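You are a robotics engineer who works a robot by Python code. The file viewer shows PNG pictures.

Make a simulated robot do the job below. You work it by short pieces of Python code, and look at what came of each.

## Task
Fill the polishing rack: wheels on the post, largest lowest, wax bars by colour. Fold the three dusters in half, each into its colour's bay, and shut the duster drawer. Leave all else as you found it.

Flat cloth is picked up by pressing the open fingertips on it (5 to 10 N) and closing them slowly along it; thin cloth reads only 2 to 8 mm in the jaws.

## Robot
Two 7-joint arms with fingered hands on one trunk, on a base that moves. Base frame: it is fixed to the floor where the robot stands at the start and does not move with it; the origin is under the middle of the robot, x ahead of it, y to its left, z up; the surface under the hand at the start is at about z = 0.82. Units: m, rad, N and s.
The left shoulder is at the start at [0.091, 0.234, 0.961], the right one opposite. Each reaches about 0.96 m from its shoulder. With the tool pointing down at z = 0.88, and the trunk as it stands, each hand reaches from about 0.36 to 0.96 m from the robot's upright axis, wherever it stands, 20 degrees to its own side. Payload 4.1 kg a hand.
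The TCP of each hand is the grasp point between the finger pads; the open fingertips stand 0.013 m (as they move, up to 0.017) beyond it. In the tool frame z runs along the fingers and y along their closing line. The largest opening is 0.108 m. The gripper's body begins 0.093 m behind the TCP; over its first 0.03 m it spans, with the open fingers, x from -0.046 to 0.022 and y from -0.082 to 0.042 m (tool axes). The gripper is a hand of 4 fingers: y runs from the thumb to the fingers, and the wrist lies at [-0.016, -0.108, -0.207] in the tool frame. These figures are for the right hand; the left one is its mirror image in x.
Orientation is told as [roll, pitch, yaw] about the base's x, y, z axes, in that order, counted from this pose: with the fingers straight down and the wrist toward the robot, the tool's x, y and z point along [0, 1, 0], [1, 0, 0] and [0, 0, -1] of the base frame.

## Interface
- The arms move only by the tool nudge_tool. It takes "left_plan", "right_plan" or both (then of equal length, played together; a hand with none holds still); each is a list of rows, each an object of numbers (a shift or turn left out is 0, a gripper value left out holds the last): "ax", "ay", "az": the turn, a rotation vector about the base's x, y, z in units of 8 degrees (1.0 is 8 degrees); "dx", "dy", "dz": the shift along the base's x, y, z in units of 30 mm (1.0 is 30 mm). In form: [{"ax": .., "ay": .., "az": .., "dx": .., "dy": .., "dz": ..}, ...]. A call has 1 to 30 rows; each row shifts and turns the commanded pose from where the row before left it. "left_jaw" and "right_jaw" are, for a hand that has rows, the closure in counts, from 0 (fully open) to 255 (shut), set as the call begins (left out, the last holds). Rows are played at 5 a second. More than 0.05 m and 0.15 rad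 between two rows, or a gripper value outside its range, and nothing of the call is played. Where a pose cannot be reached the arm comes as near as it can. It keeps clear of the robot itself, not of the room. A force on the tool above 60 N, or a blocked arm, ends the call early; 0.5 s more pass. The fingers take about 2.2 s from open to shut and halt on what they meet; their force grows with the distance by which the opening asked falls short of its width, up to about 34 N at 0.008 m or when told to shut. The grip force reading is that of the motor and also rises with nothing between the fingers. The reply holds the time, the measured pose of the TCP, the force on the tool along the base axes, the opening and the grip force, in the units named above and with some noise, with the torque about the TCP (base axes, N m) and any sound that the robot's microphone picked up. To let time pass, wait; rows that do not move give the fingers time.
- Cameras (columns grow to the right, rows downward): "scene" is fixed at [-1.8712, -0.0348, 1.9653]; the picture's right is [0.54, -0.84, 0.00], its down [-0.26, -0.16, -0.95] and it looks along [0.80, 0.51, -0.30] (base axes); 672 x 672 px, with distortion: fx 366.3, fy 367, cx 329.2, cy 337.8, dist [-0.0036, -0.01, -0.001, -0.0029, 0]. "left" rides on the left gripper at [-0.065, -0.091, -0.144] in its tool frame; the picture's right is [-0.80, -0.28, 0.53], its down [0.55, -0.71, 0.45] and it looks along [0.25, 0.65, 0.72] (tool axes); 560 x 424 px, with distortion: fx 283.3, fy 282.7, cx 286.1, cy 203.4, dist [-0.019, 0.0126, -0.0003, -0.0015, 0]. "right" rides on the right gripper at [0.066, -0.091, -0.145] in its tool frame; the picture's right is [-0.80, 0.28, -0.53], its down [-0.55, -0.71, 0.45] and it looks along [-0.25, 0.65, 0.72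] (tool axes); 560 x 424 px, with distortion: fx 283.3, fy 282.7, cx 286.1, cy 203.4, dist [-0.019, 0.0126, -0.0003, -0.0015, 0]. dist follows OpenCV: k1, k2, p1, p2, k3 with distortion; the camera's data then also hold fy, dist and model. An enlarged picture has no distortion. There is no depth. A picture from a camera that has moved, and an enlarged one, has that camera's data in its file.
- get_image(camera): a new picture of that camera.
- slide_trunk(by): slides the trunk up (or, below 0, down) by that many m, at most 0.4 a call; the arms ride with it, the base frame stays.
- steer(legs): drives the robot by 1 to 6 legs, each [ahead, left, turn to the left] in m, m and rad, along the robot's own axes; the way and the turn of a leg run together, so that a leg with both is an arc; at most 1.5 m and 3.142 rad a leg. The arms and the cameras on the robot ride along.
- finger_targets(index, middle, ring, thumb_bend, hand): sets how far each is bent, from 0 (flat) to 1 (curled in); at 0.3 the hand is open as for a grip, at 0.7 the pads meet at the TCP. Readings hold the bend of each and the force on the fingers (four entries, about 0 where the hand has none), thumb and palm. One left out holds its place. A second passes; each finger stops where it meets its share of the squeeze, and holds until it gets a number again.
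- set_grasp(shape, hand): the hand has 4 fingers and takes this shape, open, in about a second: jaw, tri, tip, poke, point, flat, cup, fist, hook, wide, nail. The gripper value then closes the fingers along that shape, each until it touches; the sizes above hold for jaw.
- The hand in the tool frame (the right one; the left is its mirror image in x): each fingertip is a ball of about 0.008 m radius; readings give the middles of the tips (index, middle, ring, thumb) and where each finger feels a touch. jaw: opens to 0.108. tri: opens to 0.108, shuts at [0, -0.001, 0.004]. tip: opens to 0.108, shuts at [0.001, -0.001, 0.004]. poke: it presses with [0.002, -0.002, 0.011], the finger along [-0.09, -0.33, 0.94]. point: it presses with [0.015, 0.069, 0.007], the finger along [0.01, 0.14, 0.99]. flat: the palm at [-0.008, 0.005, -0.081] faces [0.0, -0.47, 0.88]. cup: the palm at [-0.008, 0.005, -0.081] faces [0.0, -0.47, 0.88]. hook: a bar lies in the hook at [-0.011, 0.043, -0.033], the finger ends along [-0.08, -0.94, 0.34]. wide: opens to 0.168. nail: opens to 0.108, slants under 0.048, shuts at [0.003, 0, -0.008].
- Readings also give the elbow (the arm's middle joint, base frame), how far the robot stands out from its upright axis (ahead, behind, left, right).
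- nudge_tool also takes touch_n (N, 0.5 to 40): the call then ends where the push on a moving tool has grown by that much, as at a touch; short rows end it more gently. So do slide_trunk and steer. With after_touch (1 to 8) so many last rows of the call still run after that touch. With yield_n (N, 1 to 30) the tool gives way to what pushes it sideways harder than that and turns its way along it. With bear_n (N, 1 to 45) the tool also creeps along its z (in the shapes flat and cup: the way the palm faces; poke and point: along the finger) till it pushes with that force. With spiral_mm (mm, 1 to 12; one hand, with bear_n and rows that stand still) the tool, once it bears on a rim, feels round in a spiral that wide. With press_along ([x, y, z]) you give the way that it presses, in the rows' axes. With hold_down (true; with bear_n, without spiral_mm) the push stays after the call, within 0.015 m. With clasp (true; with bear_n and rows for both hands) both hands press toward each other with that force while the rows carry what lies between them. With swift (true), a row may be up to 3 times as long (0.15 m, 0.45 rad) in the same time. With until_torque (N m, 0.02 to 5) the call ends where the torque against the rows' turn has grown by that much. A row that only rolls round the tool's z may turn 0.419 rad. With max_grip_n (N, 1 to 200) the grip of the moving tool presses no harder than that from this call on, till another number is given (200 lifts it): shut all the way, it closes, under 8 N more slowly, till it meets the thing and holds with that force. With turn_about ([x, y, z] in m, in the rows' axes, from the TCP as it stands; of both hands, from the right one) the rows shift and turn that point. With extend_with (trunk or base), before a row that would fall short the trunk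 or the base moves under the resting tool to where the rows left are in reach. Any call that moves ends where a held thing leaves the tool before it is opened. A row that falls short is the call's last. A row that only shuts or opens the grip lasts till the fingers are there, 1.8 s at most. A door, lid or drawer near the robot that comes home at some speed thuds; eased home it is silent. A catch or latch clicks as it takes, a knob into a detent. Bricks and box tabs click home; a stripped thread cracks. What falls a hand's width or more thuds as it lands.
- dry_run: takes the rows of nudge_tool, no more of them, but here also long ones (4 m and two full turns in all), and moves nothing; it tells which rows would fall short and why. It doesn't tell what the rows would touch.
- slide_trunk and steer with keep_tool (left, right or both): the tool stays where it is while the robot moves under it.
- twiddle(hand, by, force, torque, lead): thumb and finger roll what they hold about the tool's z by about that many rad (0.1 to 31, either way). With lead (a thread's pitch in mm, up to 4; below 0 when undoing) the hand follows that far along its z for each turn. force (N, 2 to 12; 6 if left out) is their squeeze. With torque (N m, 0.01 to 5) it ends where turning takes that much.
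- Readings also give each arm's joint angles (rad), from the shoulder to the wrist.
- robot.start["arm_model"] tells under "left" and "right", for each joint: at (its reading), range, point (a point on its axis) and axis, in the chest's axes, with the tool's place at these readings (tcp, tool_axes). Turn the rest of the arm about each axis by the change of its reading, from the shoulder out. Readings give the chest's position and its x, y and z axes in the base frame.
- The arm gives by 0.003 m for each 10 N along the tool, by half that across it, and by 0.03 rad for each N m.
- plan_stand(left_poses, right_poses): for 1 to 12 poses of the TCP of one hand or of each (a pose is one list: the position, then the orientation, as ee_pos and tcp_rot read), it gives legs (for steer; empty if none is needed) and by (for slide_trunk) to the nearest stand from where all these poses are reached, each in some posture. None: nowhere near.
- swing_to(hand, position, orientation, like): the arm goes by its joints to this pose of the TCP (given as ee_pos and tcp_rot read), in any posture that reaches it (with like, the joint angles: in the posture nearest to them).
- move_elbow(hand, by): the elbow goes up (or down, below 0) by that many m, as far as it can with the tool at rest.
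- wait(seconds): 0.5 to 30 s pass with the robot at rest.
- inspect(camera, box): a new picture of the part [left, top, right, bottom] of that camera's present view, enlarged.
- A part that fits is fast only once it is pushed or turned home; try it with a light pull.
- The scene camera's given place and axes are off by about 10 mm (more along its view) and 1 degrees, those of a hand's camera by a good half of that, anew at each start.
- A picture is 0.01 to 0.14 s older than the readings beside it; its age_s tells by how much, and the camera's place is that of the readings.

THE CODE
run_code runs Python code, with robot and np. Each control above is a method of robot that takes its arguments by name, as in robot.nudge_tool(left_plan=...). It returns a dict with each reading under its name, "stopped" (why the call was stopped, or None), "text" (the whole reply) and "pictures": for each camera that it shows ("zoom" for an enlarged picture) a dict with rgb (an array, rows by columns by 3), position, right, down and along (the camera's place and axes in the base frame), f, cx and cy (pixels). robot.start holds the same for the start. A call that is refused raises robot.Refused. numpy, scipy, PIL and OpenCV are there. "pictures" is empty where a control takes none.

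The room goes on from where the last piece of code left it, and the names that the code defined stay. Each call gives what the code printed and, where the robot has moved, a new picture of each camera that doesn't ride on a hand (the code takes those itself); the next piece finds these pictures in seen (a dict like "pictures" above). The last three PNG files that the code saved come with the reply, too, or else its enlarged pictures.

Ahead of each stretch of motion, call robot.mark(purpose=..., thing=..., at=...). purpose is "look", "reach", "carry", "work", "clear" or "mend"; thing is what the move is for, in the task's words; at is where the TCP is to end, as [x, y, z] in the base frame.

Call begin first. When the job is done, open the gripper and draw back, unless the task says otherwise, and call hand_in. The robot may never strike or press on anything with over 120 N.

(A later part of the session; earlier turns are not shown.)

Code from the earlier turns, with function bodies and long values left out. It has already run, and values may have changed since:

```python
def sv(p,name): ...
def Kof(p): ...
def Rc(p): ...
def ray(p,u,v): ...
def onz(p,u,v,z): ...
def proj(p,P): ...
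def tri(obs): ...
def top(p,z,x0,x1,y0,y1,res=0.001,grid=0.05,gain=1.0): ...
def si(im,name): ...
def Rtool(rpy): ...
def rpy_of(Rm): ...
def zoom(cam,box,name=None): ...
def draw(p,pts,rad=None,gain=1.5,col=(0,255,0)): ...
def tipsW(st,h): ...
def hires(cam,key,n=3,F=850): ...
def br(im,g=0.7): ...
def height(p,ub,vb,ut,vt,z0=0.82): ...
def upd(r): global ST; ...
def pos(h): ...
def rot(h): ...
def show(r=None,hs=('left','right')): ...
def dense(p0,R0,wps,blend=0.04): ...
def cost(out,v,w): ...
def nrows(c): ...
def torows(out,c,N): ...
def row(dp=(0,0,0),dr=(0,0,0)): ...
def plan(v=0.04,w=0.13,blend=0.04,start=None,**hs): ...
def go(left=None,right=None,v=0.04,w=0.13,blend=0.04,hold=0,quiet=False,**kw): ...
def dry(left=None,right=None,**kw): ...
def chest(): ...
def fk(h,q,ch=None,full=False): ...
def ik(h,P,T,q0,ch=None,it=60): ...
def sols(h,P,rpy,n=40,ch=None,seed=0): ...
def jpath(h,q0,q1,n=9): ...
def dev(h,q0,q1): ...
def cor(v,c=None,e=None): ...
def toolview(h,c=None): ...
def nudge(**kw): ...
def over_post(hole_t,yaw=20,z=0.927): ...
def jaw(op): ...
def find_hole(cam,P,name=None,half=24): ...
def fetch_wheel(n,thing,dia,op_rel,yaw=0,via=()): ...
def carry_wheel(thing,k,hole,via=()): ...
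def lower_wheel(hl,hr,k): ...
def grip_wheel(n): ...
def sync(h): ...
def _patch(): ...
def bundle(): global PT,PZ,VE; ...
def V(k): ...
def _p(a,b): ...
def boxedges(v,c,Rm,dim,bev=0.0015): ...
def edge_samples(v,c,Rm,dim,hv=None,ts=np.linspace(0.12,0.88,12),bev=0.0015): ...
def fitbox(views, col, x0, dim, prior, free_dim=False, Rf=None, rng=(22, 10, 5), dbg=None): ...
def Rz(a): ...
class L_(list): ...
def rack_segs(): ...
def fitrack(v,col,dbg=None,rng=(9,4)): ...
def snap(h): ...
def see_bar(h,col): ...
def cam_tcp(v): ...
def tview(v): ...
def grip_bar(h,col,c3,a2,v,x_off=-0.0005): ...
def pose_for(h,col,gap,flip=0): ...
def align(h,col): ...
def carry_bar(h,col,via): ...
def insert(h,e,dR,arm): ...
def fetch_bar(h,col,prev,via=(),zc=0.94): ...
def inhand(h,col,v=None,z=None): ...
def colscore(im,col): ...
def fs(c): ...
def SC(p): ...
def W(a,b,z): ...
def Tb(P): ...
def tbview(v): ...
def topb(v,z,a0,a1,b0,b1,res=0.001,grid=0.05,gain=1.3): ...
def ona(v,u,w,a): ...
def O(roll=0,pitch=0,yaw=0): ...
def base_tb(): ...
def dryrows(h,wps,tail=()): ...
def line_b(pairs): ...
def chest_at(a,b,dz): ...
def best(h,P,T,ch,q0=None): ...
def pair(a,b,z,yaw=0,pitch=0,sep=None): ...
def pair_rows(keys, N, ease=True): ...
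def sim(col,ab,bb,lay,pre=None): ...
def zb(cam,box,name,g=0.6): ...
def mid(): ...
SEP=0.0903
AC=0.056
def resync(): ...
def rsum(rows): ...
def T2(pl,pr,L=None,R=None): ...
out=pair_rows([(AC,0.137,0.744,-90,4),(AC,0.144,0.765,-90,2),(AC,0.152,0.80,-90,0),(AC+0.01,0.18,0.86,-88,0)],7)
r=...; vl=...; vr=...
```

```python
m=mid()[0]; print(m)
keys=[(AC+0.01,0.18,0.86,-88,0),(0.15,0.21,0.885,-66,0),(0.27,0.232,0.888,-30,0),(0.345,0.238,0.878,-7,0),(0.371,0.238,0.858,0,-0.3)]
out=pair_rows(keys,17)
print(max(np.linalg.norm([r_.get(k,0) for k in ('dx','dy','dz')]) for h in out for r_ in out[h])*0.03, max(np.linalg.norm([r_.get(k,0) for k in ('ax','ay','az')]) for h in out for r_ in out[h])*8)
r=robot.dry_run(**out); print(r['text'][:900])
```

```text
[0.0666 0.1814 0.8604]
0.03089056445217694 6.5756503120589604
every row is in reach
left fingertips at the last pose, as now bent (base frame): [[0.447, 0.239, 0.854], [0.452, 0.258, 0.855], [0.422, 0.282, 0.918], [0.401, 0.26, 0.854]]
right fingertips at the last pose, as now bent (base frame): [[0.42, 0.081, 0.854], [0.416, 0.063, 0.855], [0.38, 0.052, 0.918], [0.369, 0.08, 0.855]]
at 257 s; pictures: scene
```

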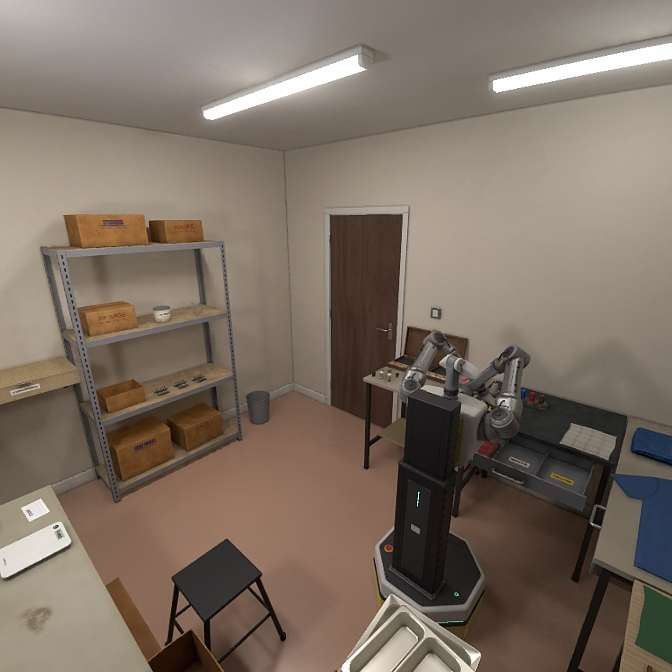

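```python
robot.mark(purpose="reach",thing="yellow duster",at=[float(x) for x in W(0.371,0.238+SEP,0.834)])
r=nudge(left_jaw=jaw(0.08),right_jaw=jaw(0.08),**out); show(r)
print([k for k in r.keys()])
vl=snap('left'); vr=snap('right')
si(br(vl['rgb']),'a.png')
si(topb(vl,0.8235,0.19,0.55,0.09,0.39,res=0.0004,grid=0.05,gain=1.3),'b.png')
si(topb(vr,0.8235,0.19,0.55,0.09,0.39,res=0.0004,grid=0.05,gain=1.3),'c.png')
```

```text
l p [0.4261 0.2546 0.8592] rpy [  0.   -0.7 -11. ] F [-0.1, -0.3, -0.2] T [-0.01, 0.01, -0.02] op 0.083 g 0.1 ff [0.0, 0.0, 0.0, 0.1, 0.0, 0.0]
r p [0.3942 0.0772 0.8577] rpy [ -0.2  -0.4 -10.8] F [0.2, -0.1, -0.5] T [0.04, -0.01, -0.03] op 0.0815 g 0.1 ff [0.0, 0.0, 0.0, 0.0, 0.0, 0.0]
time_s: 262.1 | left joints allow a turn about the tool's z of: [1.745, -0.524] | right joints allow a turn about the tool's z of: [1.571, -0.524]
['stopped', 'text', 'time_s', 'left_ee_pos', 'left_tcp_rot', 'left_ft_force', 'left_wrist_torque', 'left_opening', 'left_grasp_force', 'left_shape', 'left_bend', 'left_finger forces', 'left_fingertips', 'left_joint angles', 'left_elbow', 'right_ee_pos', 'right_tcp_rot', 'right_ft_force', 'right_wrist_torque', 'right_opening', 'right_grasp_force', 'right_shape', 'right_bend', 'right_finger forces', 'right_fingertips', 'right_joint angles', 'right_elbow', "left joints allow a turn about the tool's z of", "right joints allow a turn about the tool's z of", 'trunk travel left (down, up)', 'robot x, y, heading', 'stands out', 'chest position', 'chest axes', 'pictures']
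at 262 s; pictures: scene, a.png, b.png, c.png
```

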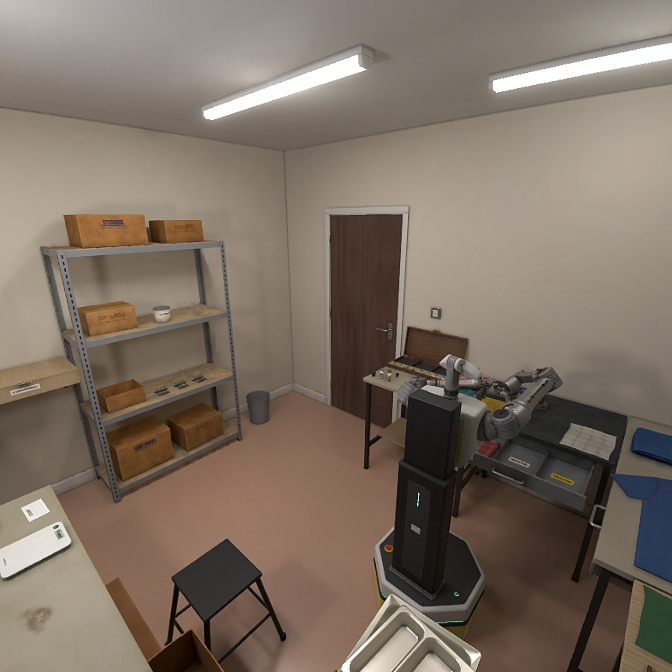

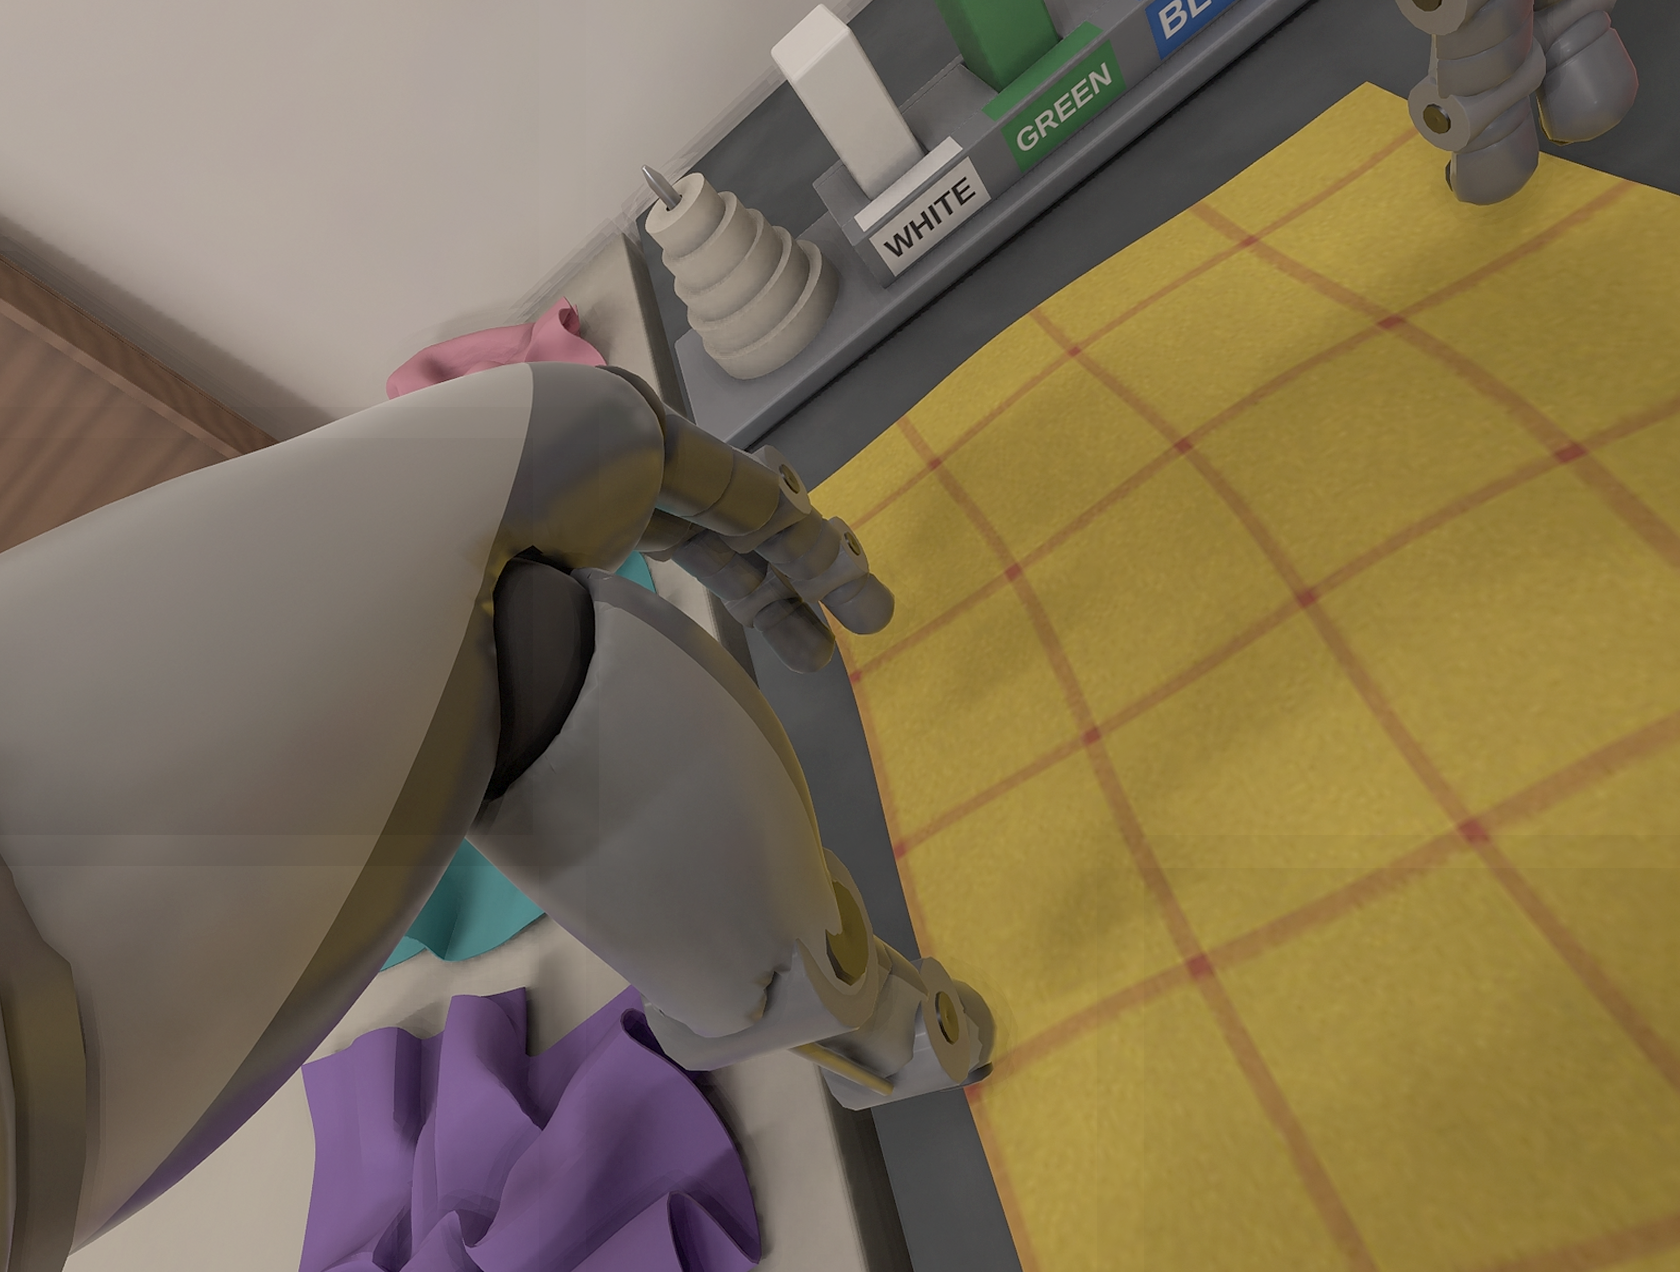

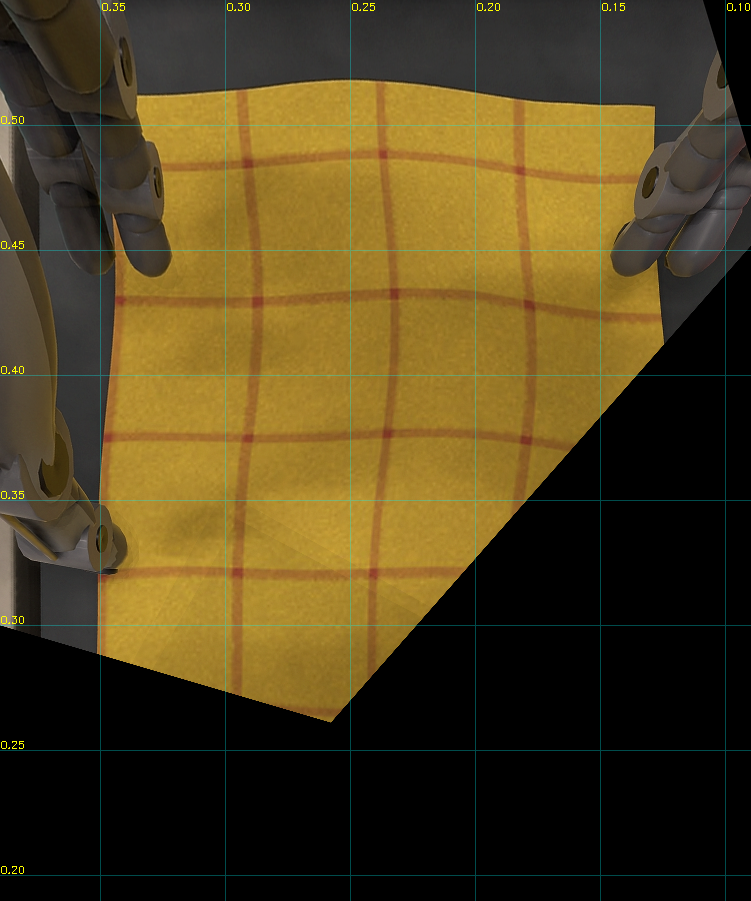

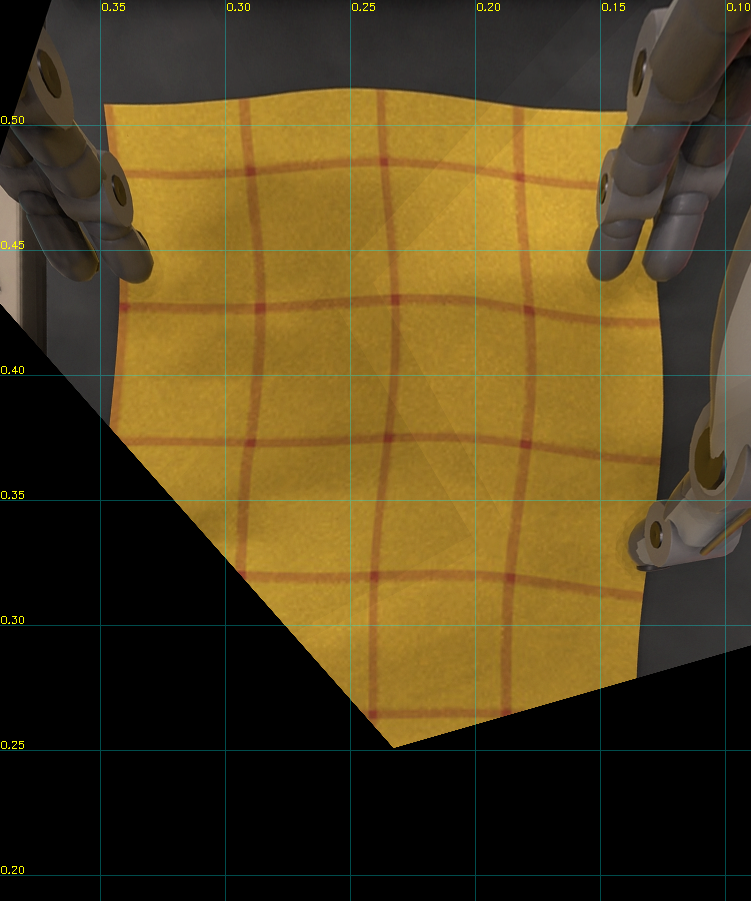

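```python
def tips(r,h):
    t=np.array(r[h+'_fingertips']); 
    return t
for h in ('left','right'):
    t=tips(r,h); print(h,t)
    print(np.array([Tb(x) for x in t]).round(4) if abs(t[0,2])>0.5 else np.array([Tb(pos(h)+rot(h)@x) for x in t]).round(4))
```

```text
left [[-0.0104  0.0486  0.0052]
 [ 0.0085  0.0489  0.0041]
 [ 0.0274 -0.0084 -0.0597]
 [ 0.0048 -0.0492  0.0032]]
[[0.4198 0.319  0.8546]
 [0.4201 0.3379 0.8557]
 [0.3621 0.357  0.9188]
 [0.322  0.3346 0.8554]]
right [[ 0.0097  0.049   0.0046]
 [-0.0096  0.0482  0.0043]
 [-0.026  -0.008  -0.0605]
 [-0.0049 -0.0493  0.0025]]
[[0.4219 0.159  0.8534]
 [0.4211 0.1397 0.8538]
 [0.3644 0.1236 0.9182]
 [0.3236 0.1445 0.8548]]
at 262 s; pictures: none, as the robot has not moved
```

```python
def descend_rows(tl,tr,dpitch,N):
    out={}
    wts=np.sin(np.linspace(0,np.pi,N+2)[1:-1]); wts/=wts.sum()
    for h,tg in (('left',tl),('right',tr)):
        d=W(*tg)-pos(h)
        ax=(W(0,1,0)-W(0,0,0))*np.radians(dpitch)
        out[h+'_plan']=[row(d*w,ax*w) for w in wts]
    return out
print(row((0.03,0,0),(0,np.radians(8),0)))
out=descend_rows((0.373,0.328,0.8385),(0.371,0.149,0.8385),-0.3,4)
print(rsum(out['left_plan']),rsum(out['right_plan']))
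```

```text
{'dx': 1.0, 'dy': 0.0, 'dz': 0.0, 'ax': 0.0, 'ay': 1.0, 'az': 0.0}
(array([ 0.0015, -0.0019, -0.0207]), array([-0.056 , -0.2947,  0.    ])) (array([-0.0019, -0.    , -0.0192]), array([-0.056 , -0.2947,  0.    ]))
at 262 s; pictures: none, as the robot has not moved
```

```python
r=nudge(**out); show(r)
def still(n): return dict(left_plan=[row() for _ in range(n)],right_plan=[row() for _ in range(n)])
r=nudge(bear_n=6,**still(4)); show(r)
for h in ('left','right'): print(h,Tb(pos(h)).round(4), r[h+'_finger forces'])
```

```text
l p [0.4269 0.2518 0.8374] rpy [  0.3  -1.  -11. ] F [0.3, -0.1, 0.6] T [0.04, 0.01, 0.0] op 0.083 g 0.1 ff [0.0, 0.0, 0.0, 0.0, 0.0, 0.1]
r p [0.3929 0.0769 0.8386] rpy [ -0.4  -0.7 -10.8] F [0.3, -0.3, -0.6] T [-0.02, 0.0, -0.01] op 0.0815 g 0.0 ff [0.1, 0.0, 0.0, 0.0, 0.1, 0.0]
time_s: 263.4 | left joints allow a turn about the tool's z of: [1.745, -0.524] | right joints allow a turn about the tool's z of: [1.571, -0.524]
l p [0.4267 0.2503 0.8328] rpy [  0.5  -0.9 -11.2] F [-1.0, -0.2, 6.4] T [0.03, 0.06, -0.07] op 0.082 g 0.0 ff [0.0, 0.1, 0.0, 0.0, 0.7, 0.0]
r p [0.3928 0.0784 0.8327] rpy [ -0.3  -1.  -10.9] F [0.3, 0.4, 7.4] T [-0.04, 0.02, -0.01] op 0.0813 g 0.0 ff [0.0, 0.0, 0.0, 0.1, 0.0, 0.0]
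time_s: 264.7 | left joints allow a turn about the tool's z of: [1.745, -0.524] | right joints allow a turn about the tool's z of: [1.571, -0.524]
left [0.3725 0.3255 0.8328] [0.0, 0.1, 0.0, 0.0, 0.7, 0.0]
right [0.3713 0.1503 0.8327] [0.0, 0.0, 0.0, 0.1, 0.0, 0.0]
at 265 s; pictures: scene
```

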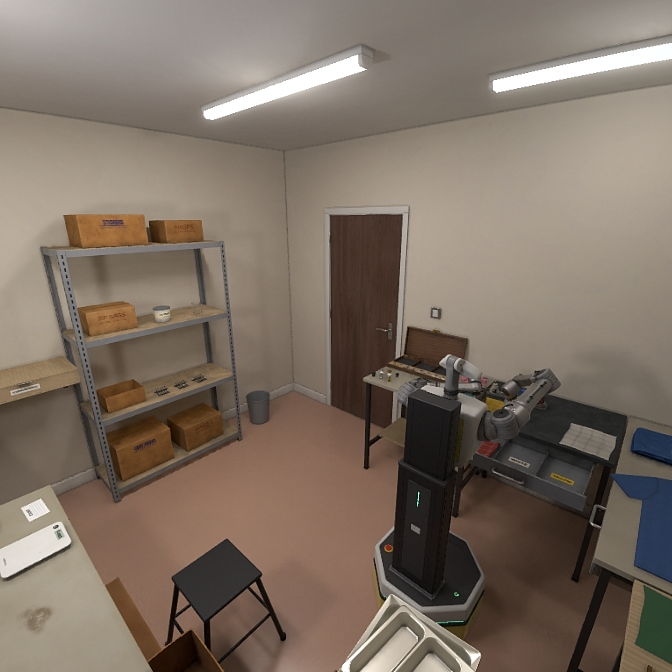

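```python
r=nudge(bear_n=6,max_grip_n=7,left_jaw=jaw(0.04),right_jaw=jaw(0.04),**still(9)); show(r)
for h in ('left','right'): print(h,Tb(pos(h)).round(4))
vl=snap('left'); vr=snap('right')
si(br(vl['rgb']),'a.png'); si(br(vr['rgb']),'b.png')
```

```text
STOPPED stopped in row 9 (left hand): the held thing left the tool; the commanded pose is now the measured one
l p [0.4268 0.2508 0.8338] rpy [  0.4  -0.6 -11. ] F [-0.8, -0.1, 3.9] T [0.04, 0.11, 0.01] op 0.0432 g 0.1 ff [0.0, 0.0, 0.1, 0.0, 1.7, 0.0]
r p [0.3915 0.078  0.8331] rpy [ -0.1  -0.5 -10.8] F [0.5, -0.7, 0.8] T [-0.01, 0.01, -0.04] op 0.035 g 7.1 ff [0.1, 0.1, 0.1, 0.0, 0.0, 0.0]
time_s: 267.0 | left joints allow a turn about the tool's z of: [1.745, -0.524] | right joints allow a turn about the tool's z of: [1.571, -0.524] | stopped in row 9 (left hand): the held thing left the tool; the commanded pose is now the measured one
left [0.3725 0.326  0.8338]
right [0.3701 0.1497 0.8331]
at 267 s; pictures: scene, a.png, b.png
```

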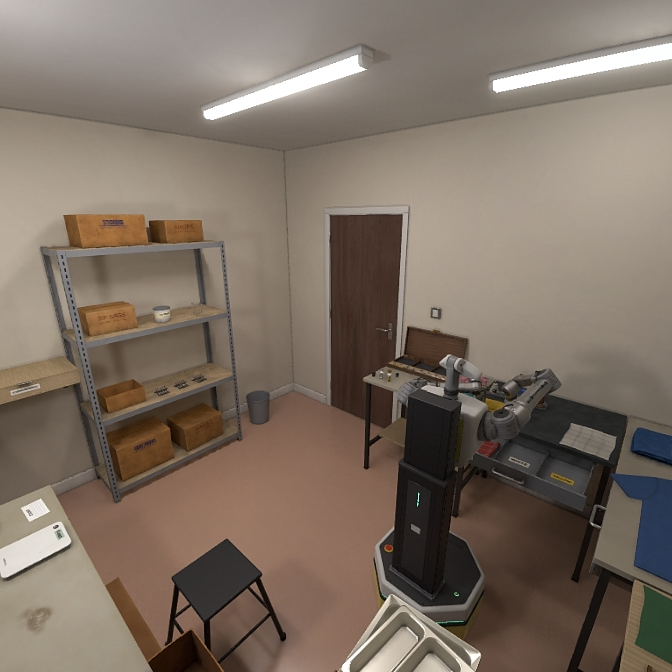

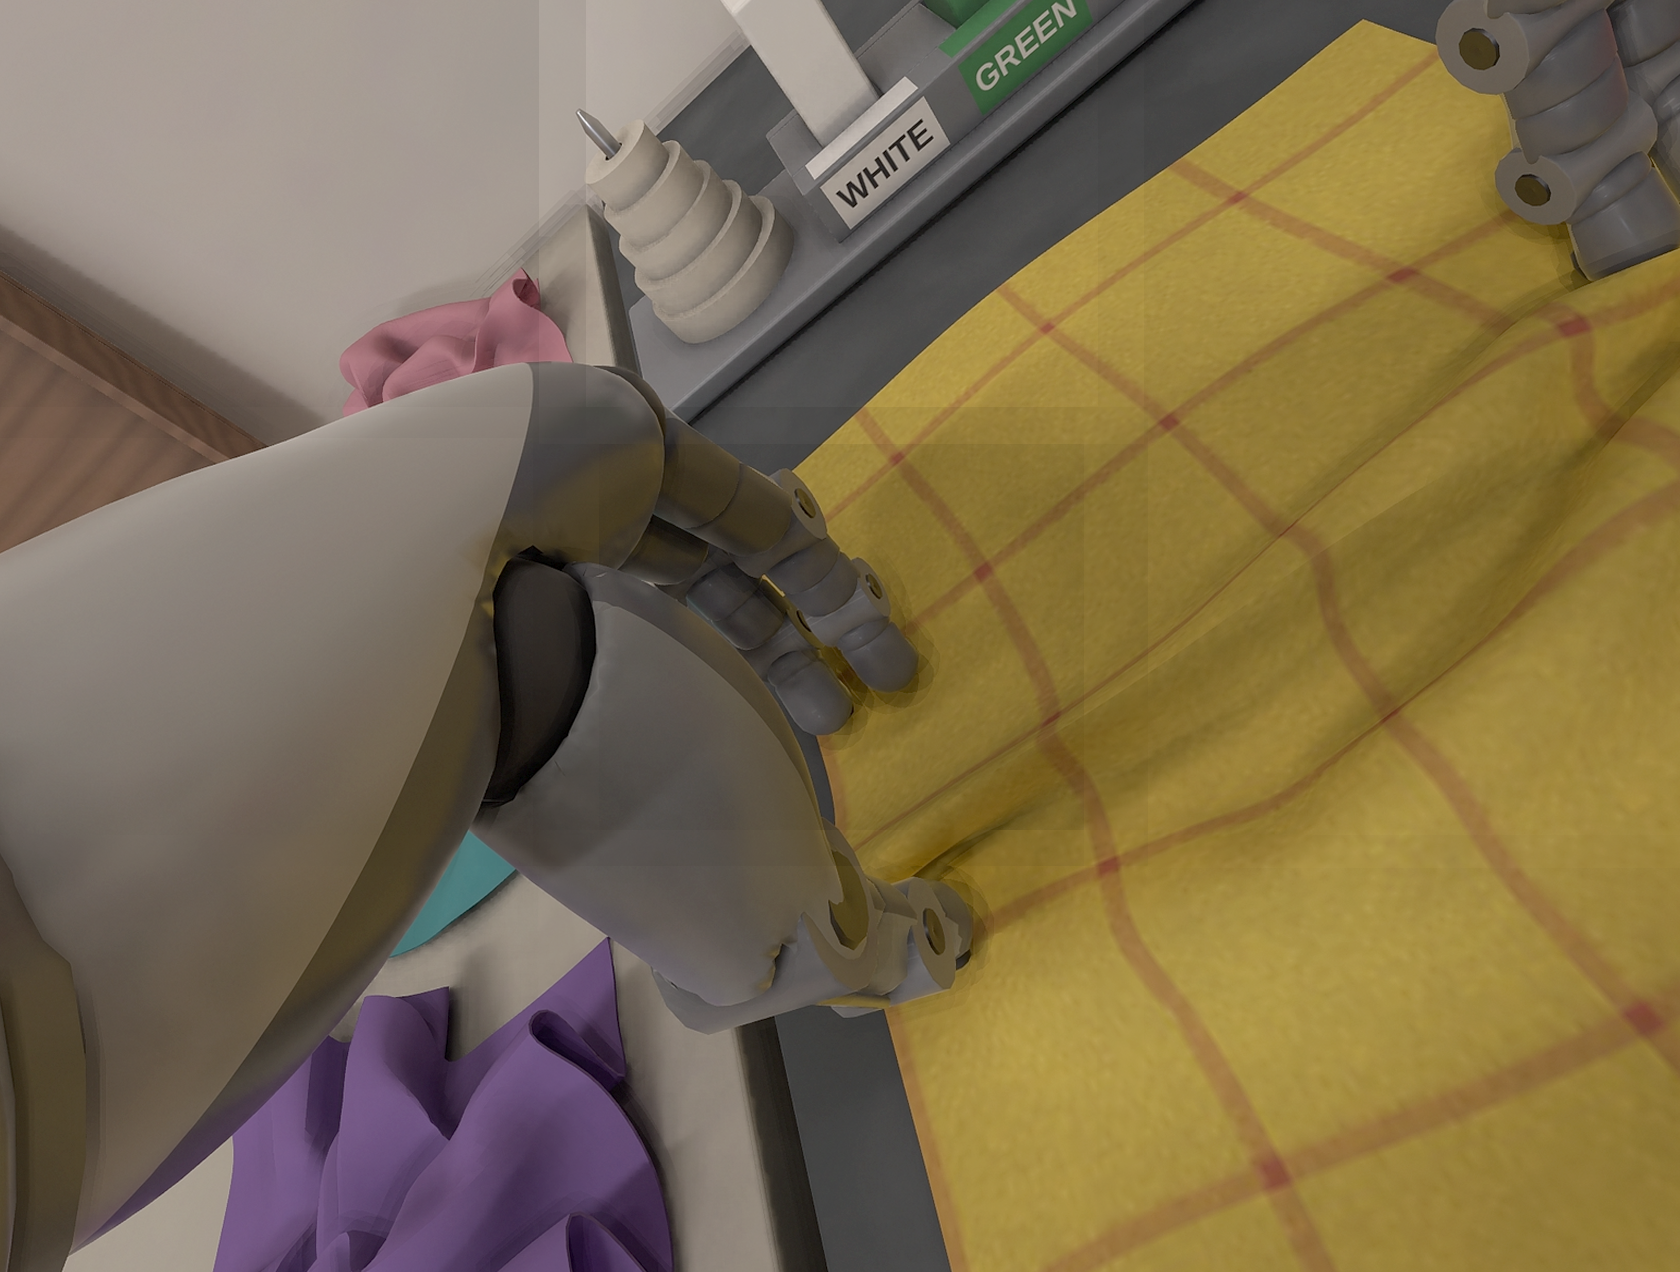

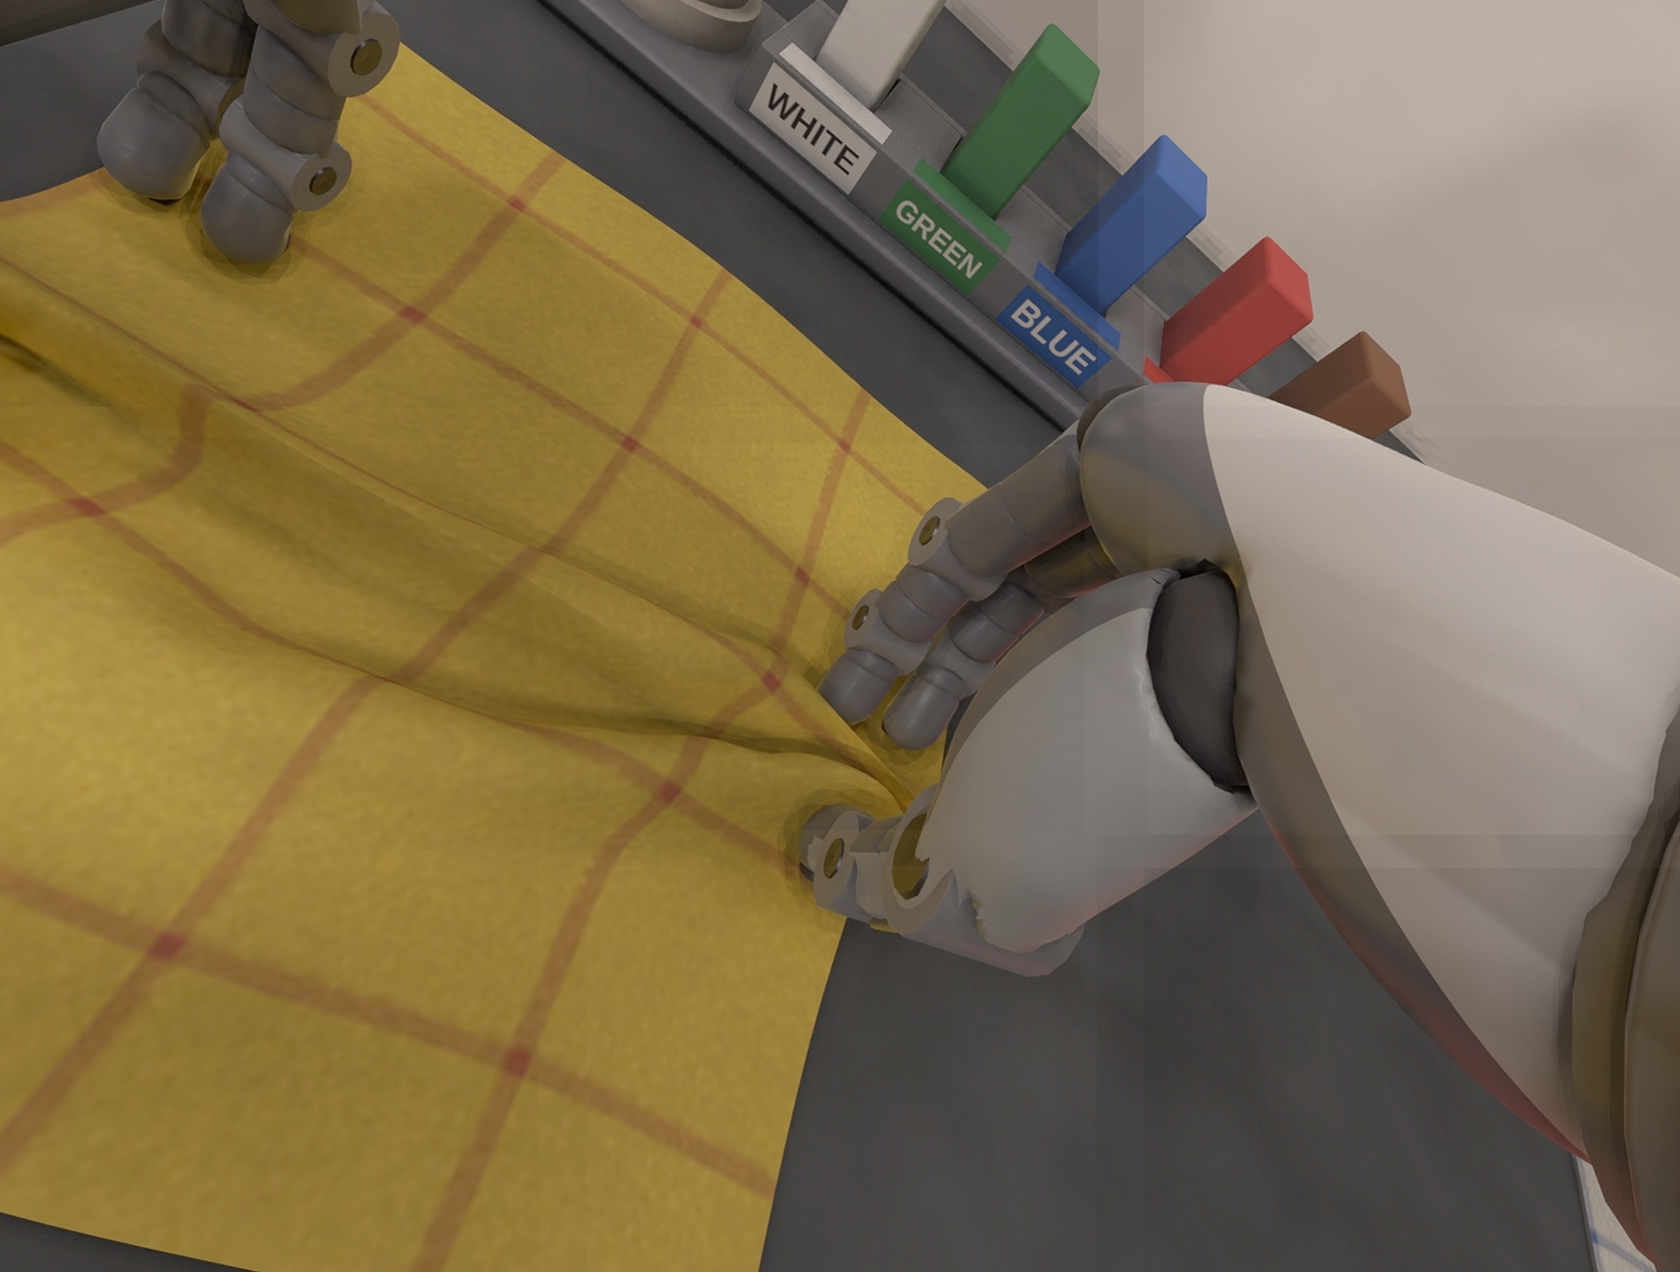

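```python
resync()
r=nudge(bear_n=6,**still(3)); show(r)
r=nudge(bear_n=5,max_grip_n=7,left_jaw=255,right_jaw=255,**still(13)); show(r)
for h in ('left','right'): print(h,Tb(pos(h)).round(4)); print(tips(r,h))
vl=snap('left'); vr=snap('right')
si(br(vl['rgb']),'a.png'); si(br(vr['rgb']),'b.png')
```

```text
l p [0.4272 0.251  0.834 ] rpy [  0.5  -0.9 -10.9] F [0.2, 1.0, 5.0] T [0.01, -0.08, 0.02] op 0.0438 g 0.0 ff [0.0, 0.0, 0.0, 0.0, 0.5, 0.1]
r p [0.3916 0.0782 0.8333] rpy [ -0.1  -0.5 -10.8] F [-0.4, -2.2, 8.3] T [0.02, 0.15, 0.03] op 0.0266 g 0.5 ff [0.1, 0.1, 0.0, 0.0, 0.1, 0.0]
time_s: 268.5 | left joints allow a turn about the tool's z of: [1.745, -0.524] | right joints allow a turn about the tool's z of: [1.571, -0.524]
l p [0.4263 0.2504 0.8325] rpy [  0.4  -0.8 -11. ] F [-1.4, 1.0, 6.3] T [0.02, 0.11, -0.01] op 0.0112 g 6.9 ff [0.0, 0.1, 0.0, 0.0, 0.2, 0.1]
r p [0.3921 0.0775 0.8333] rpy [ -0.2  -0.8 -11. ] F [0.8, -1.7, 4.1] T [-0.03, -0.02, -0.03] op 0.0104 g 7.1 ff [0.1, 0.0, 0.1, 0.0, 0.1, 0.0]
time_s: 271.8 | left joints allow a turn about the tool's z of: [1.745, -0.524] | right joints allow a turn about the tool's z of: [1.571, -0.524]
left [0.3721 0.3255 0.8325]
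[[-0.0087  0.001   0.0044]
 [ 0.009   0.0193  0.0029]
 [ 0.0275 -0.0055 -0.07  ]
 [ 0.     -0.0136  0.0015]]
right [0.3708 0.1493 0.8333]
[[ 0.009   0.0088  0.0038]
 [-0.0093  0.01    0.0014]
 [-0.0268 -0.0053 -0.0709]
 [ 0.0016 -0.0092  0.0013]]
at 272 s; pictures: scene, a.png, b.png
```

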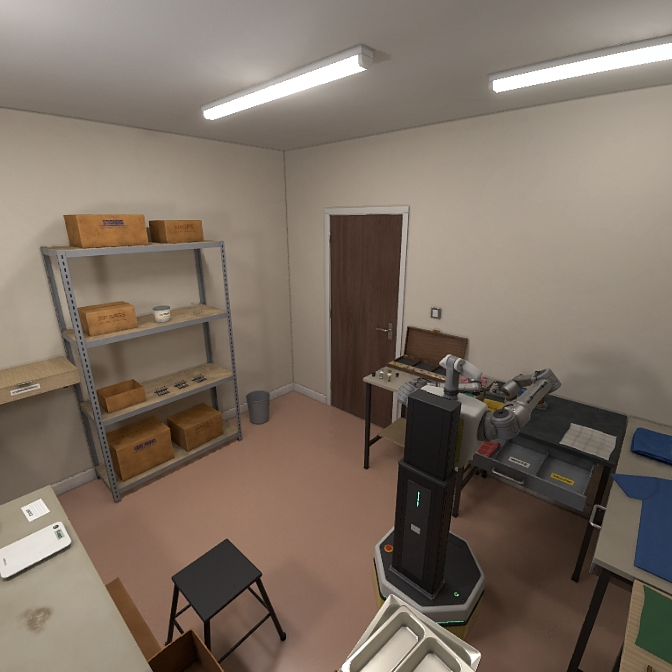

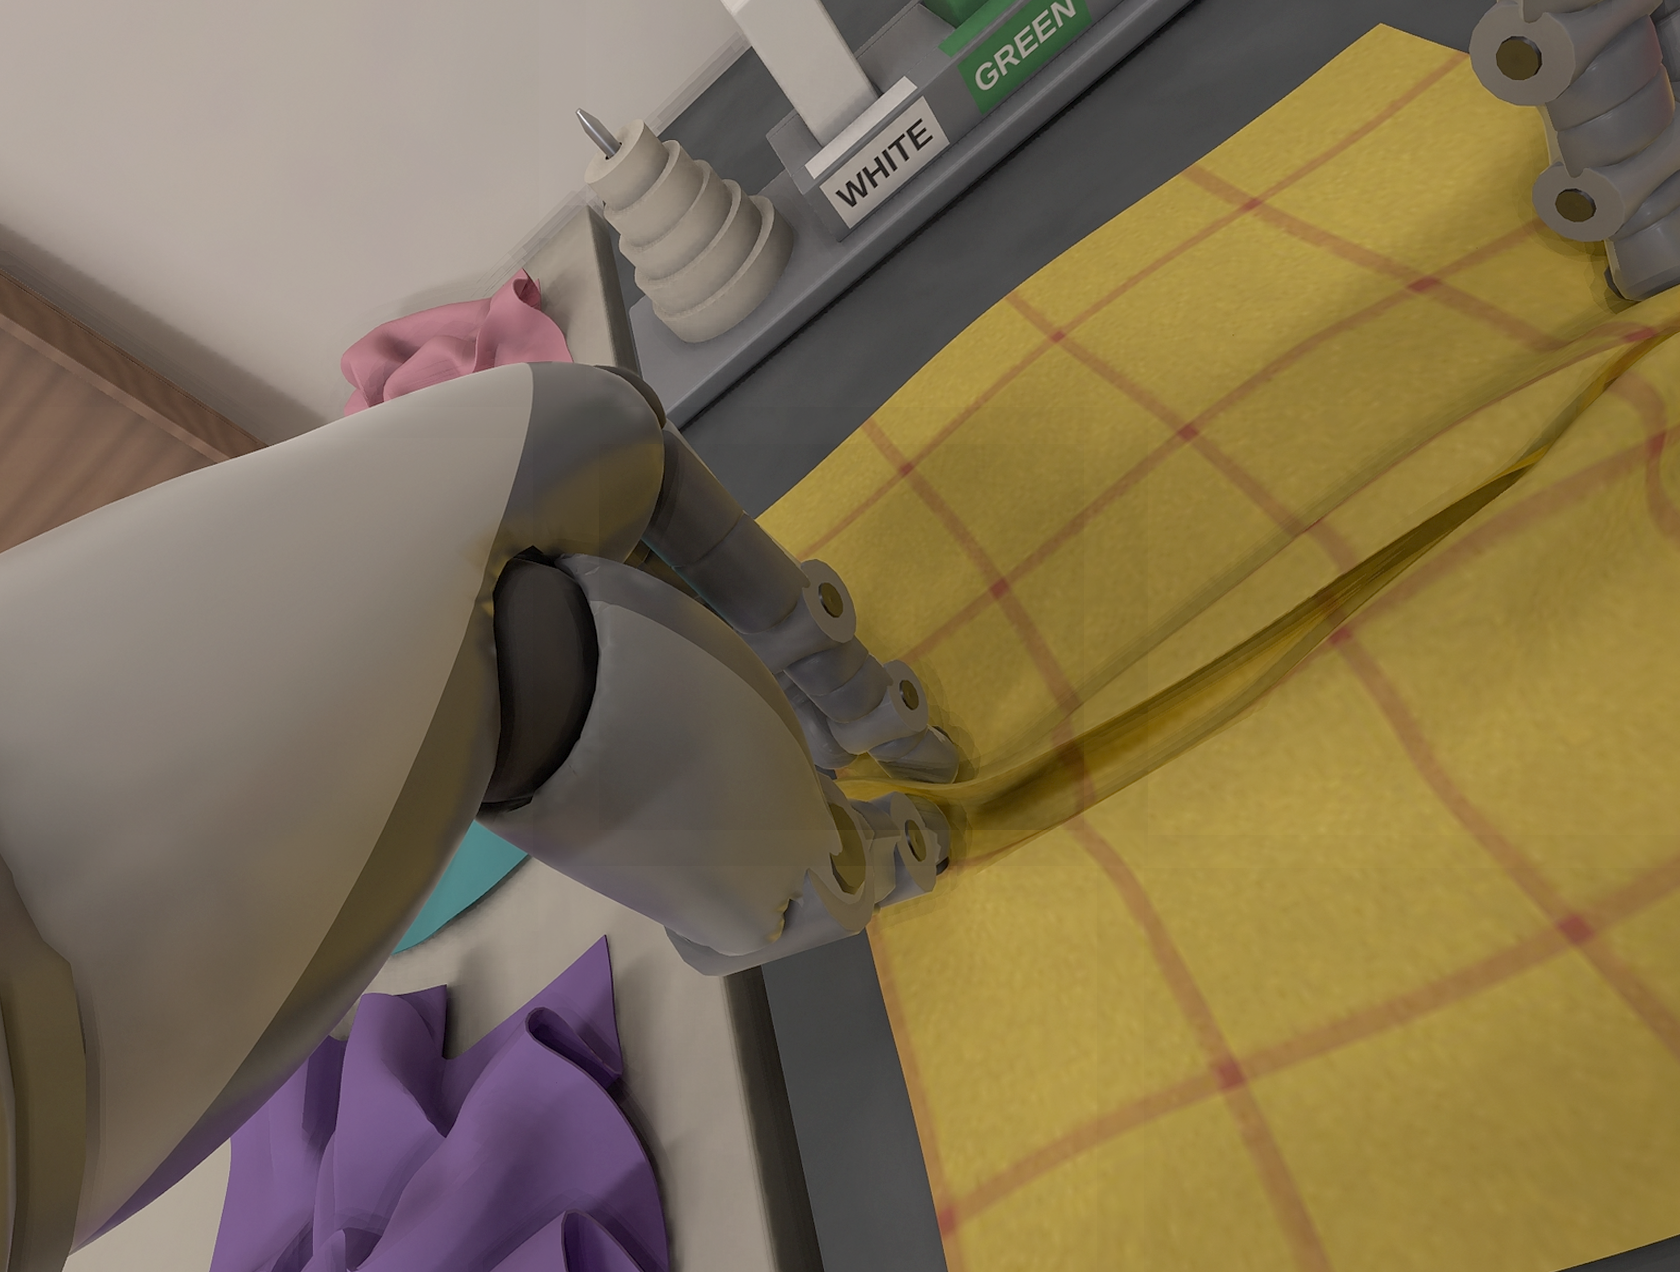

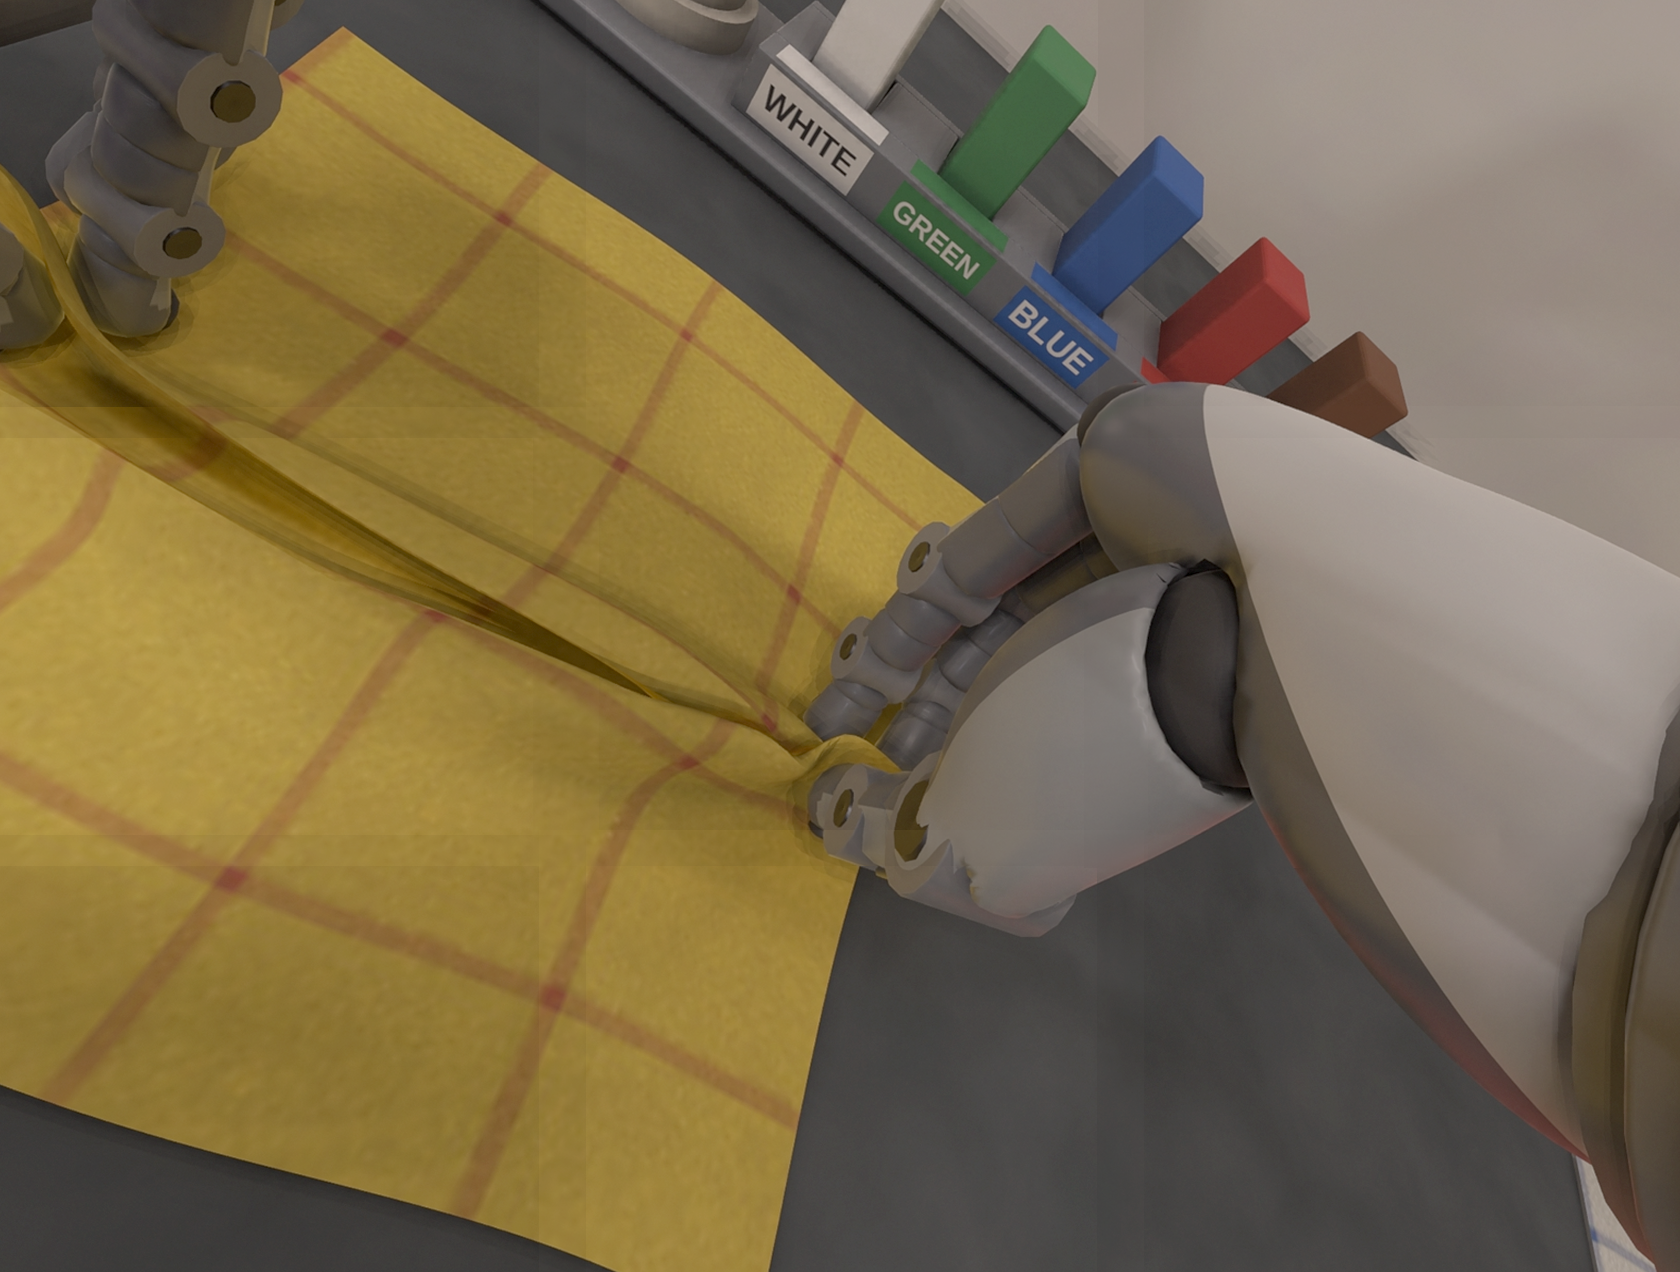

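```python
si(topb(vl,0.8235,0.23,0.53,0.09,0.39,res=0.0004,grid=0.025,gain=1.3),'b.png')
si(topb(vr,0.8235,0.23,0.53,0.09,0.39,res=0.0004,grid=0.025,gain=1.3),'c.png')
```

```text
at 272 s; pictures: b.png, c.png
```

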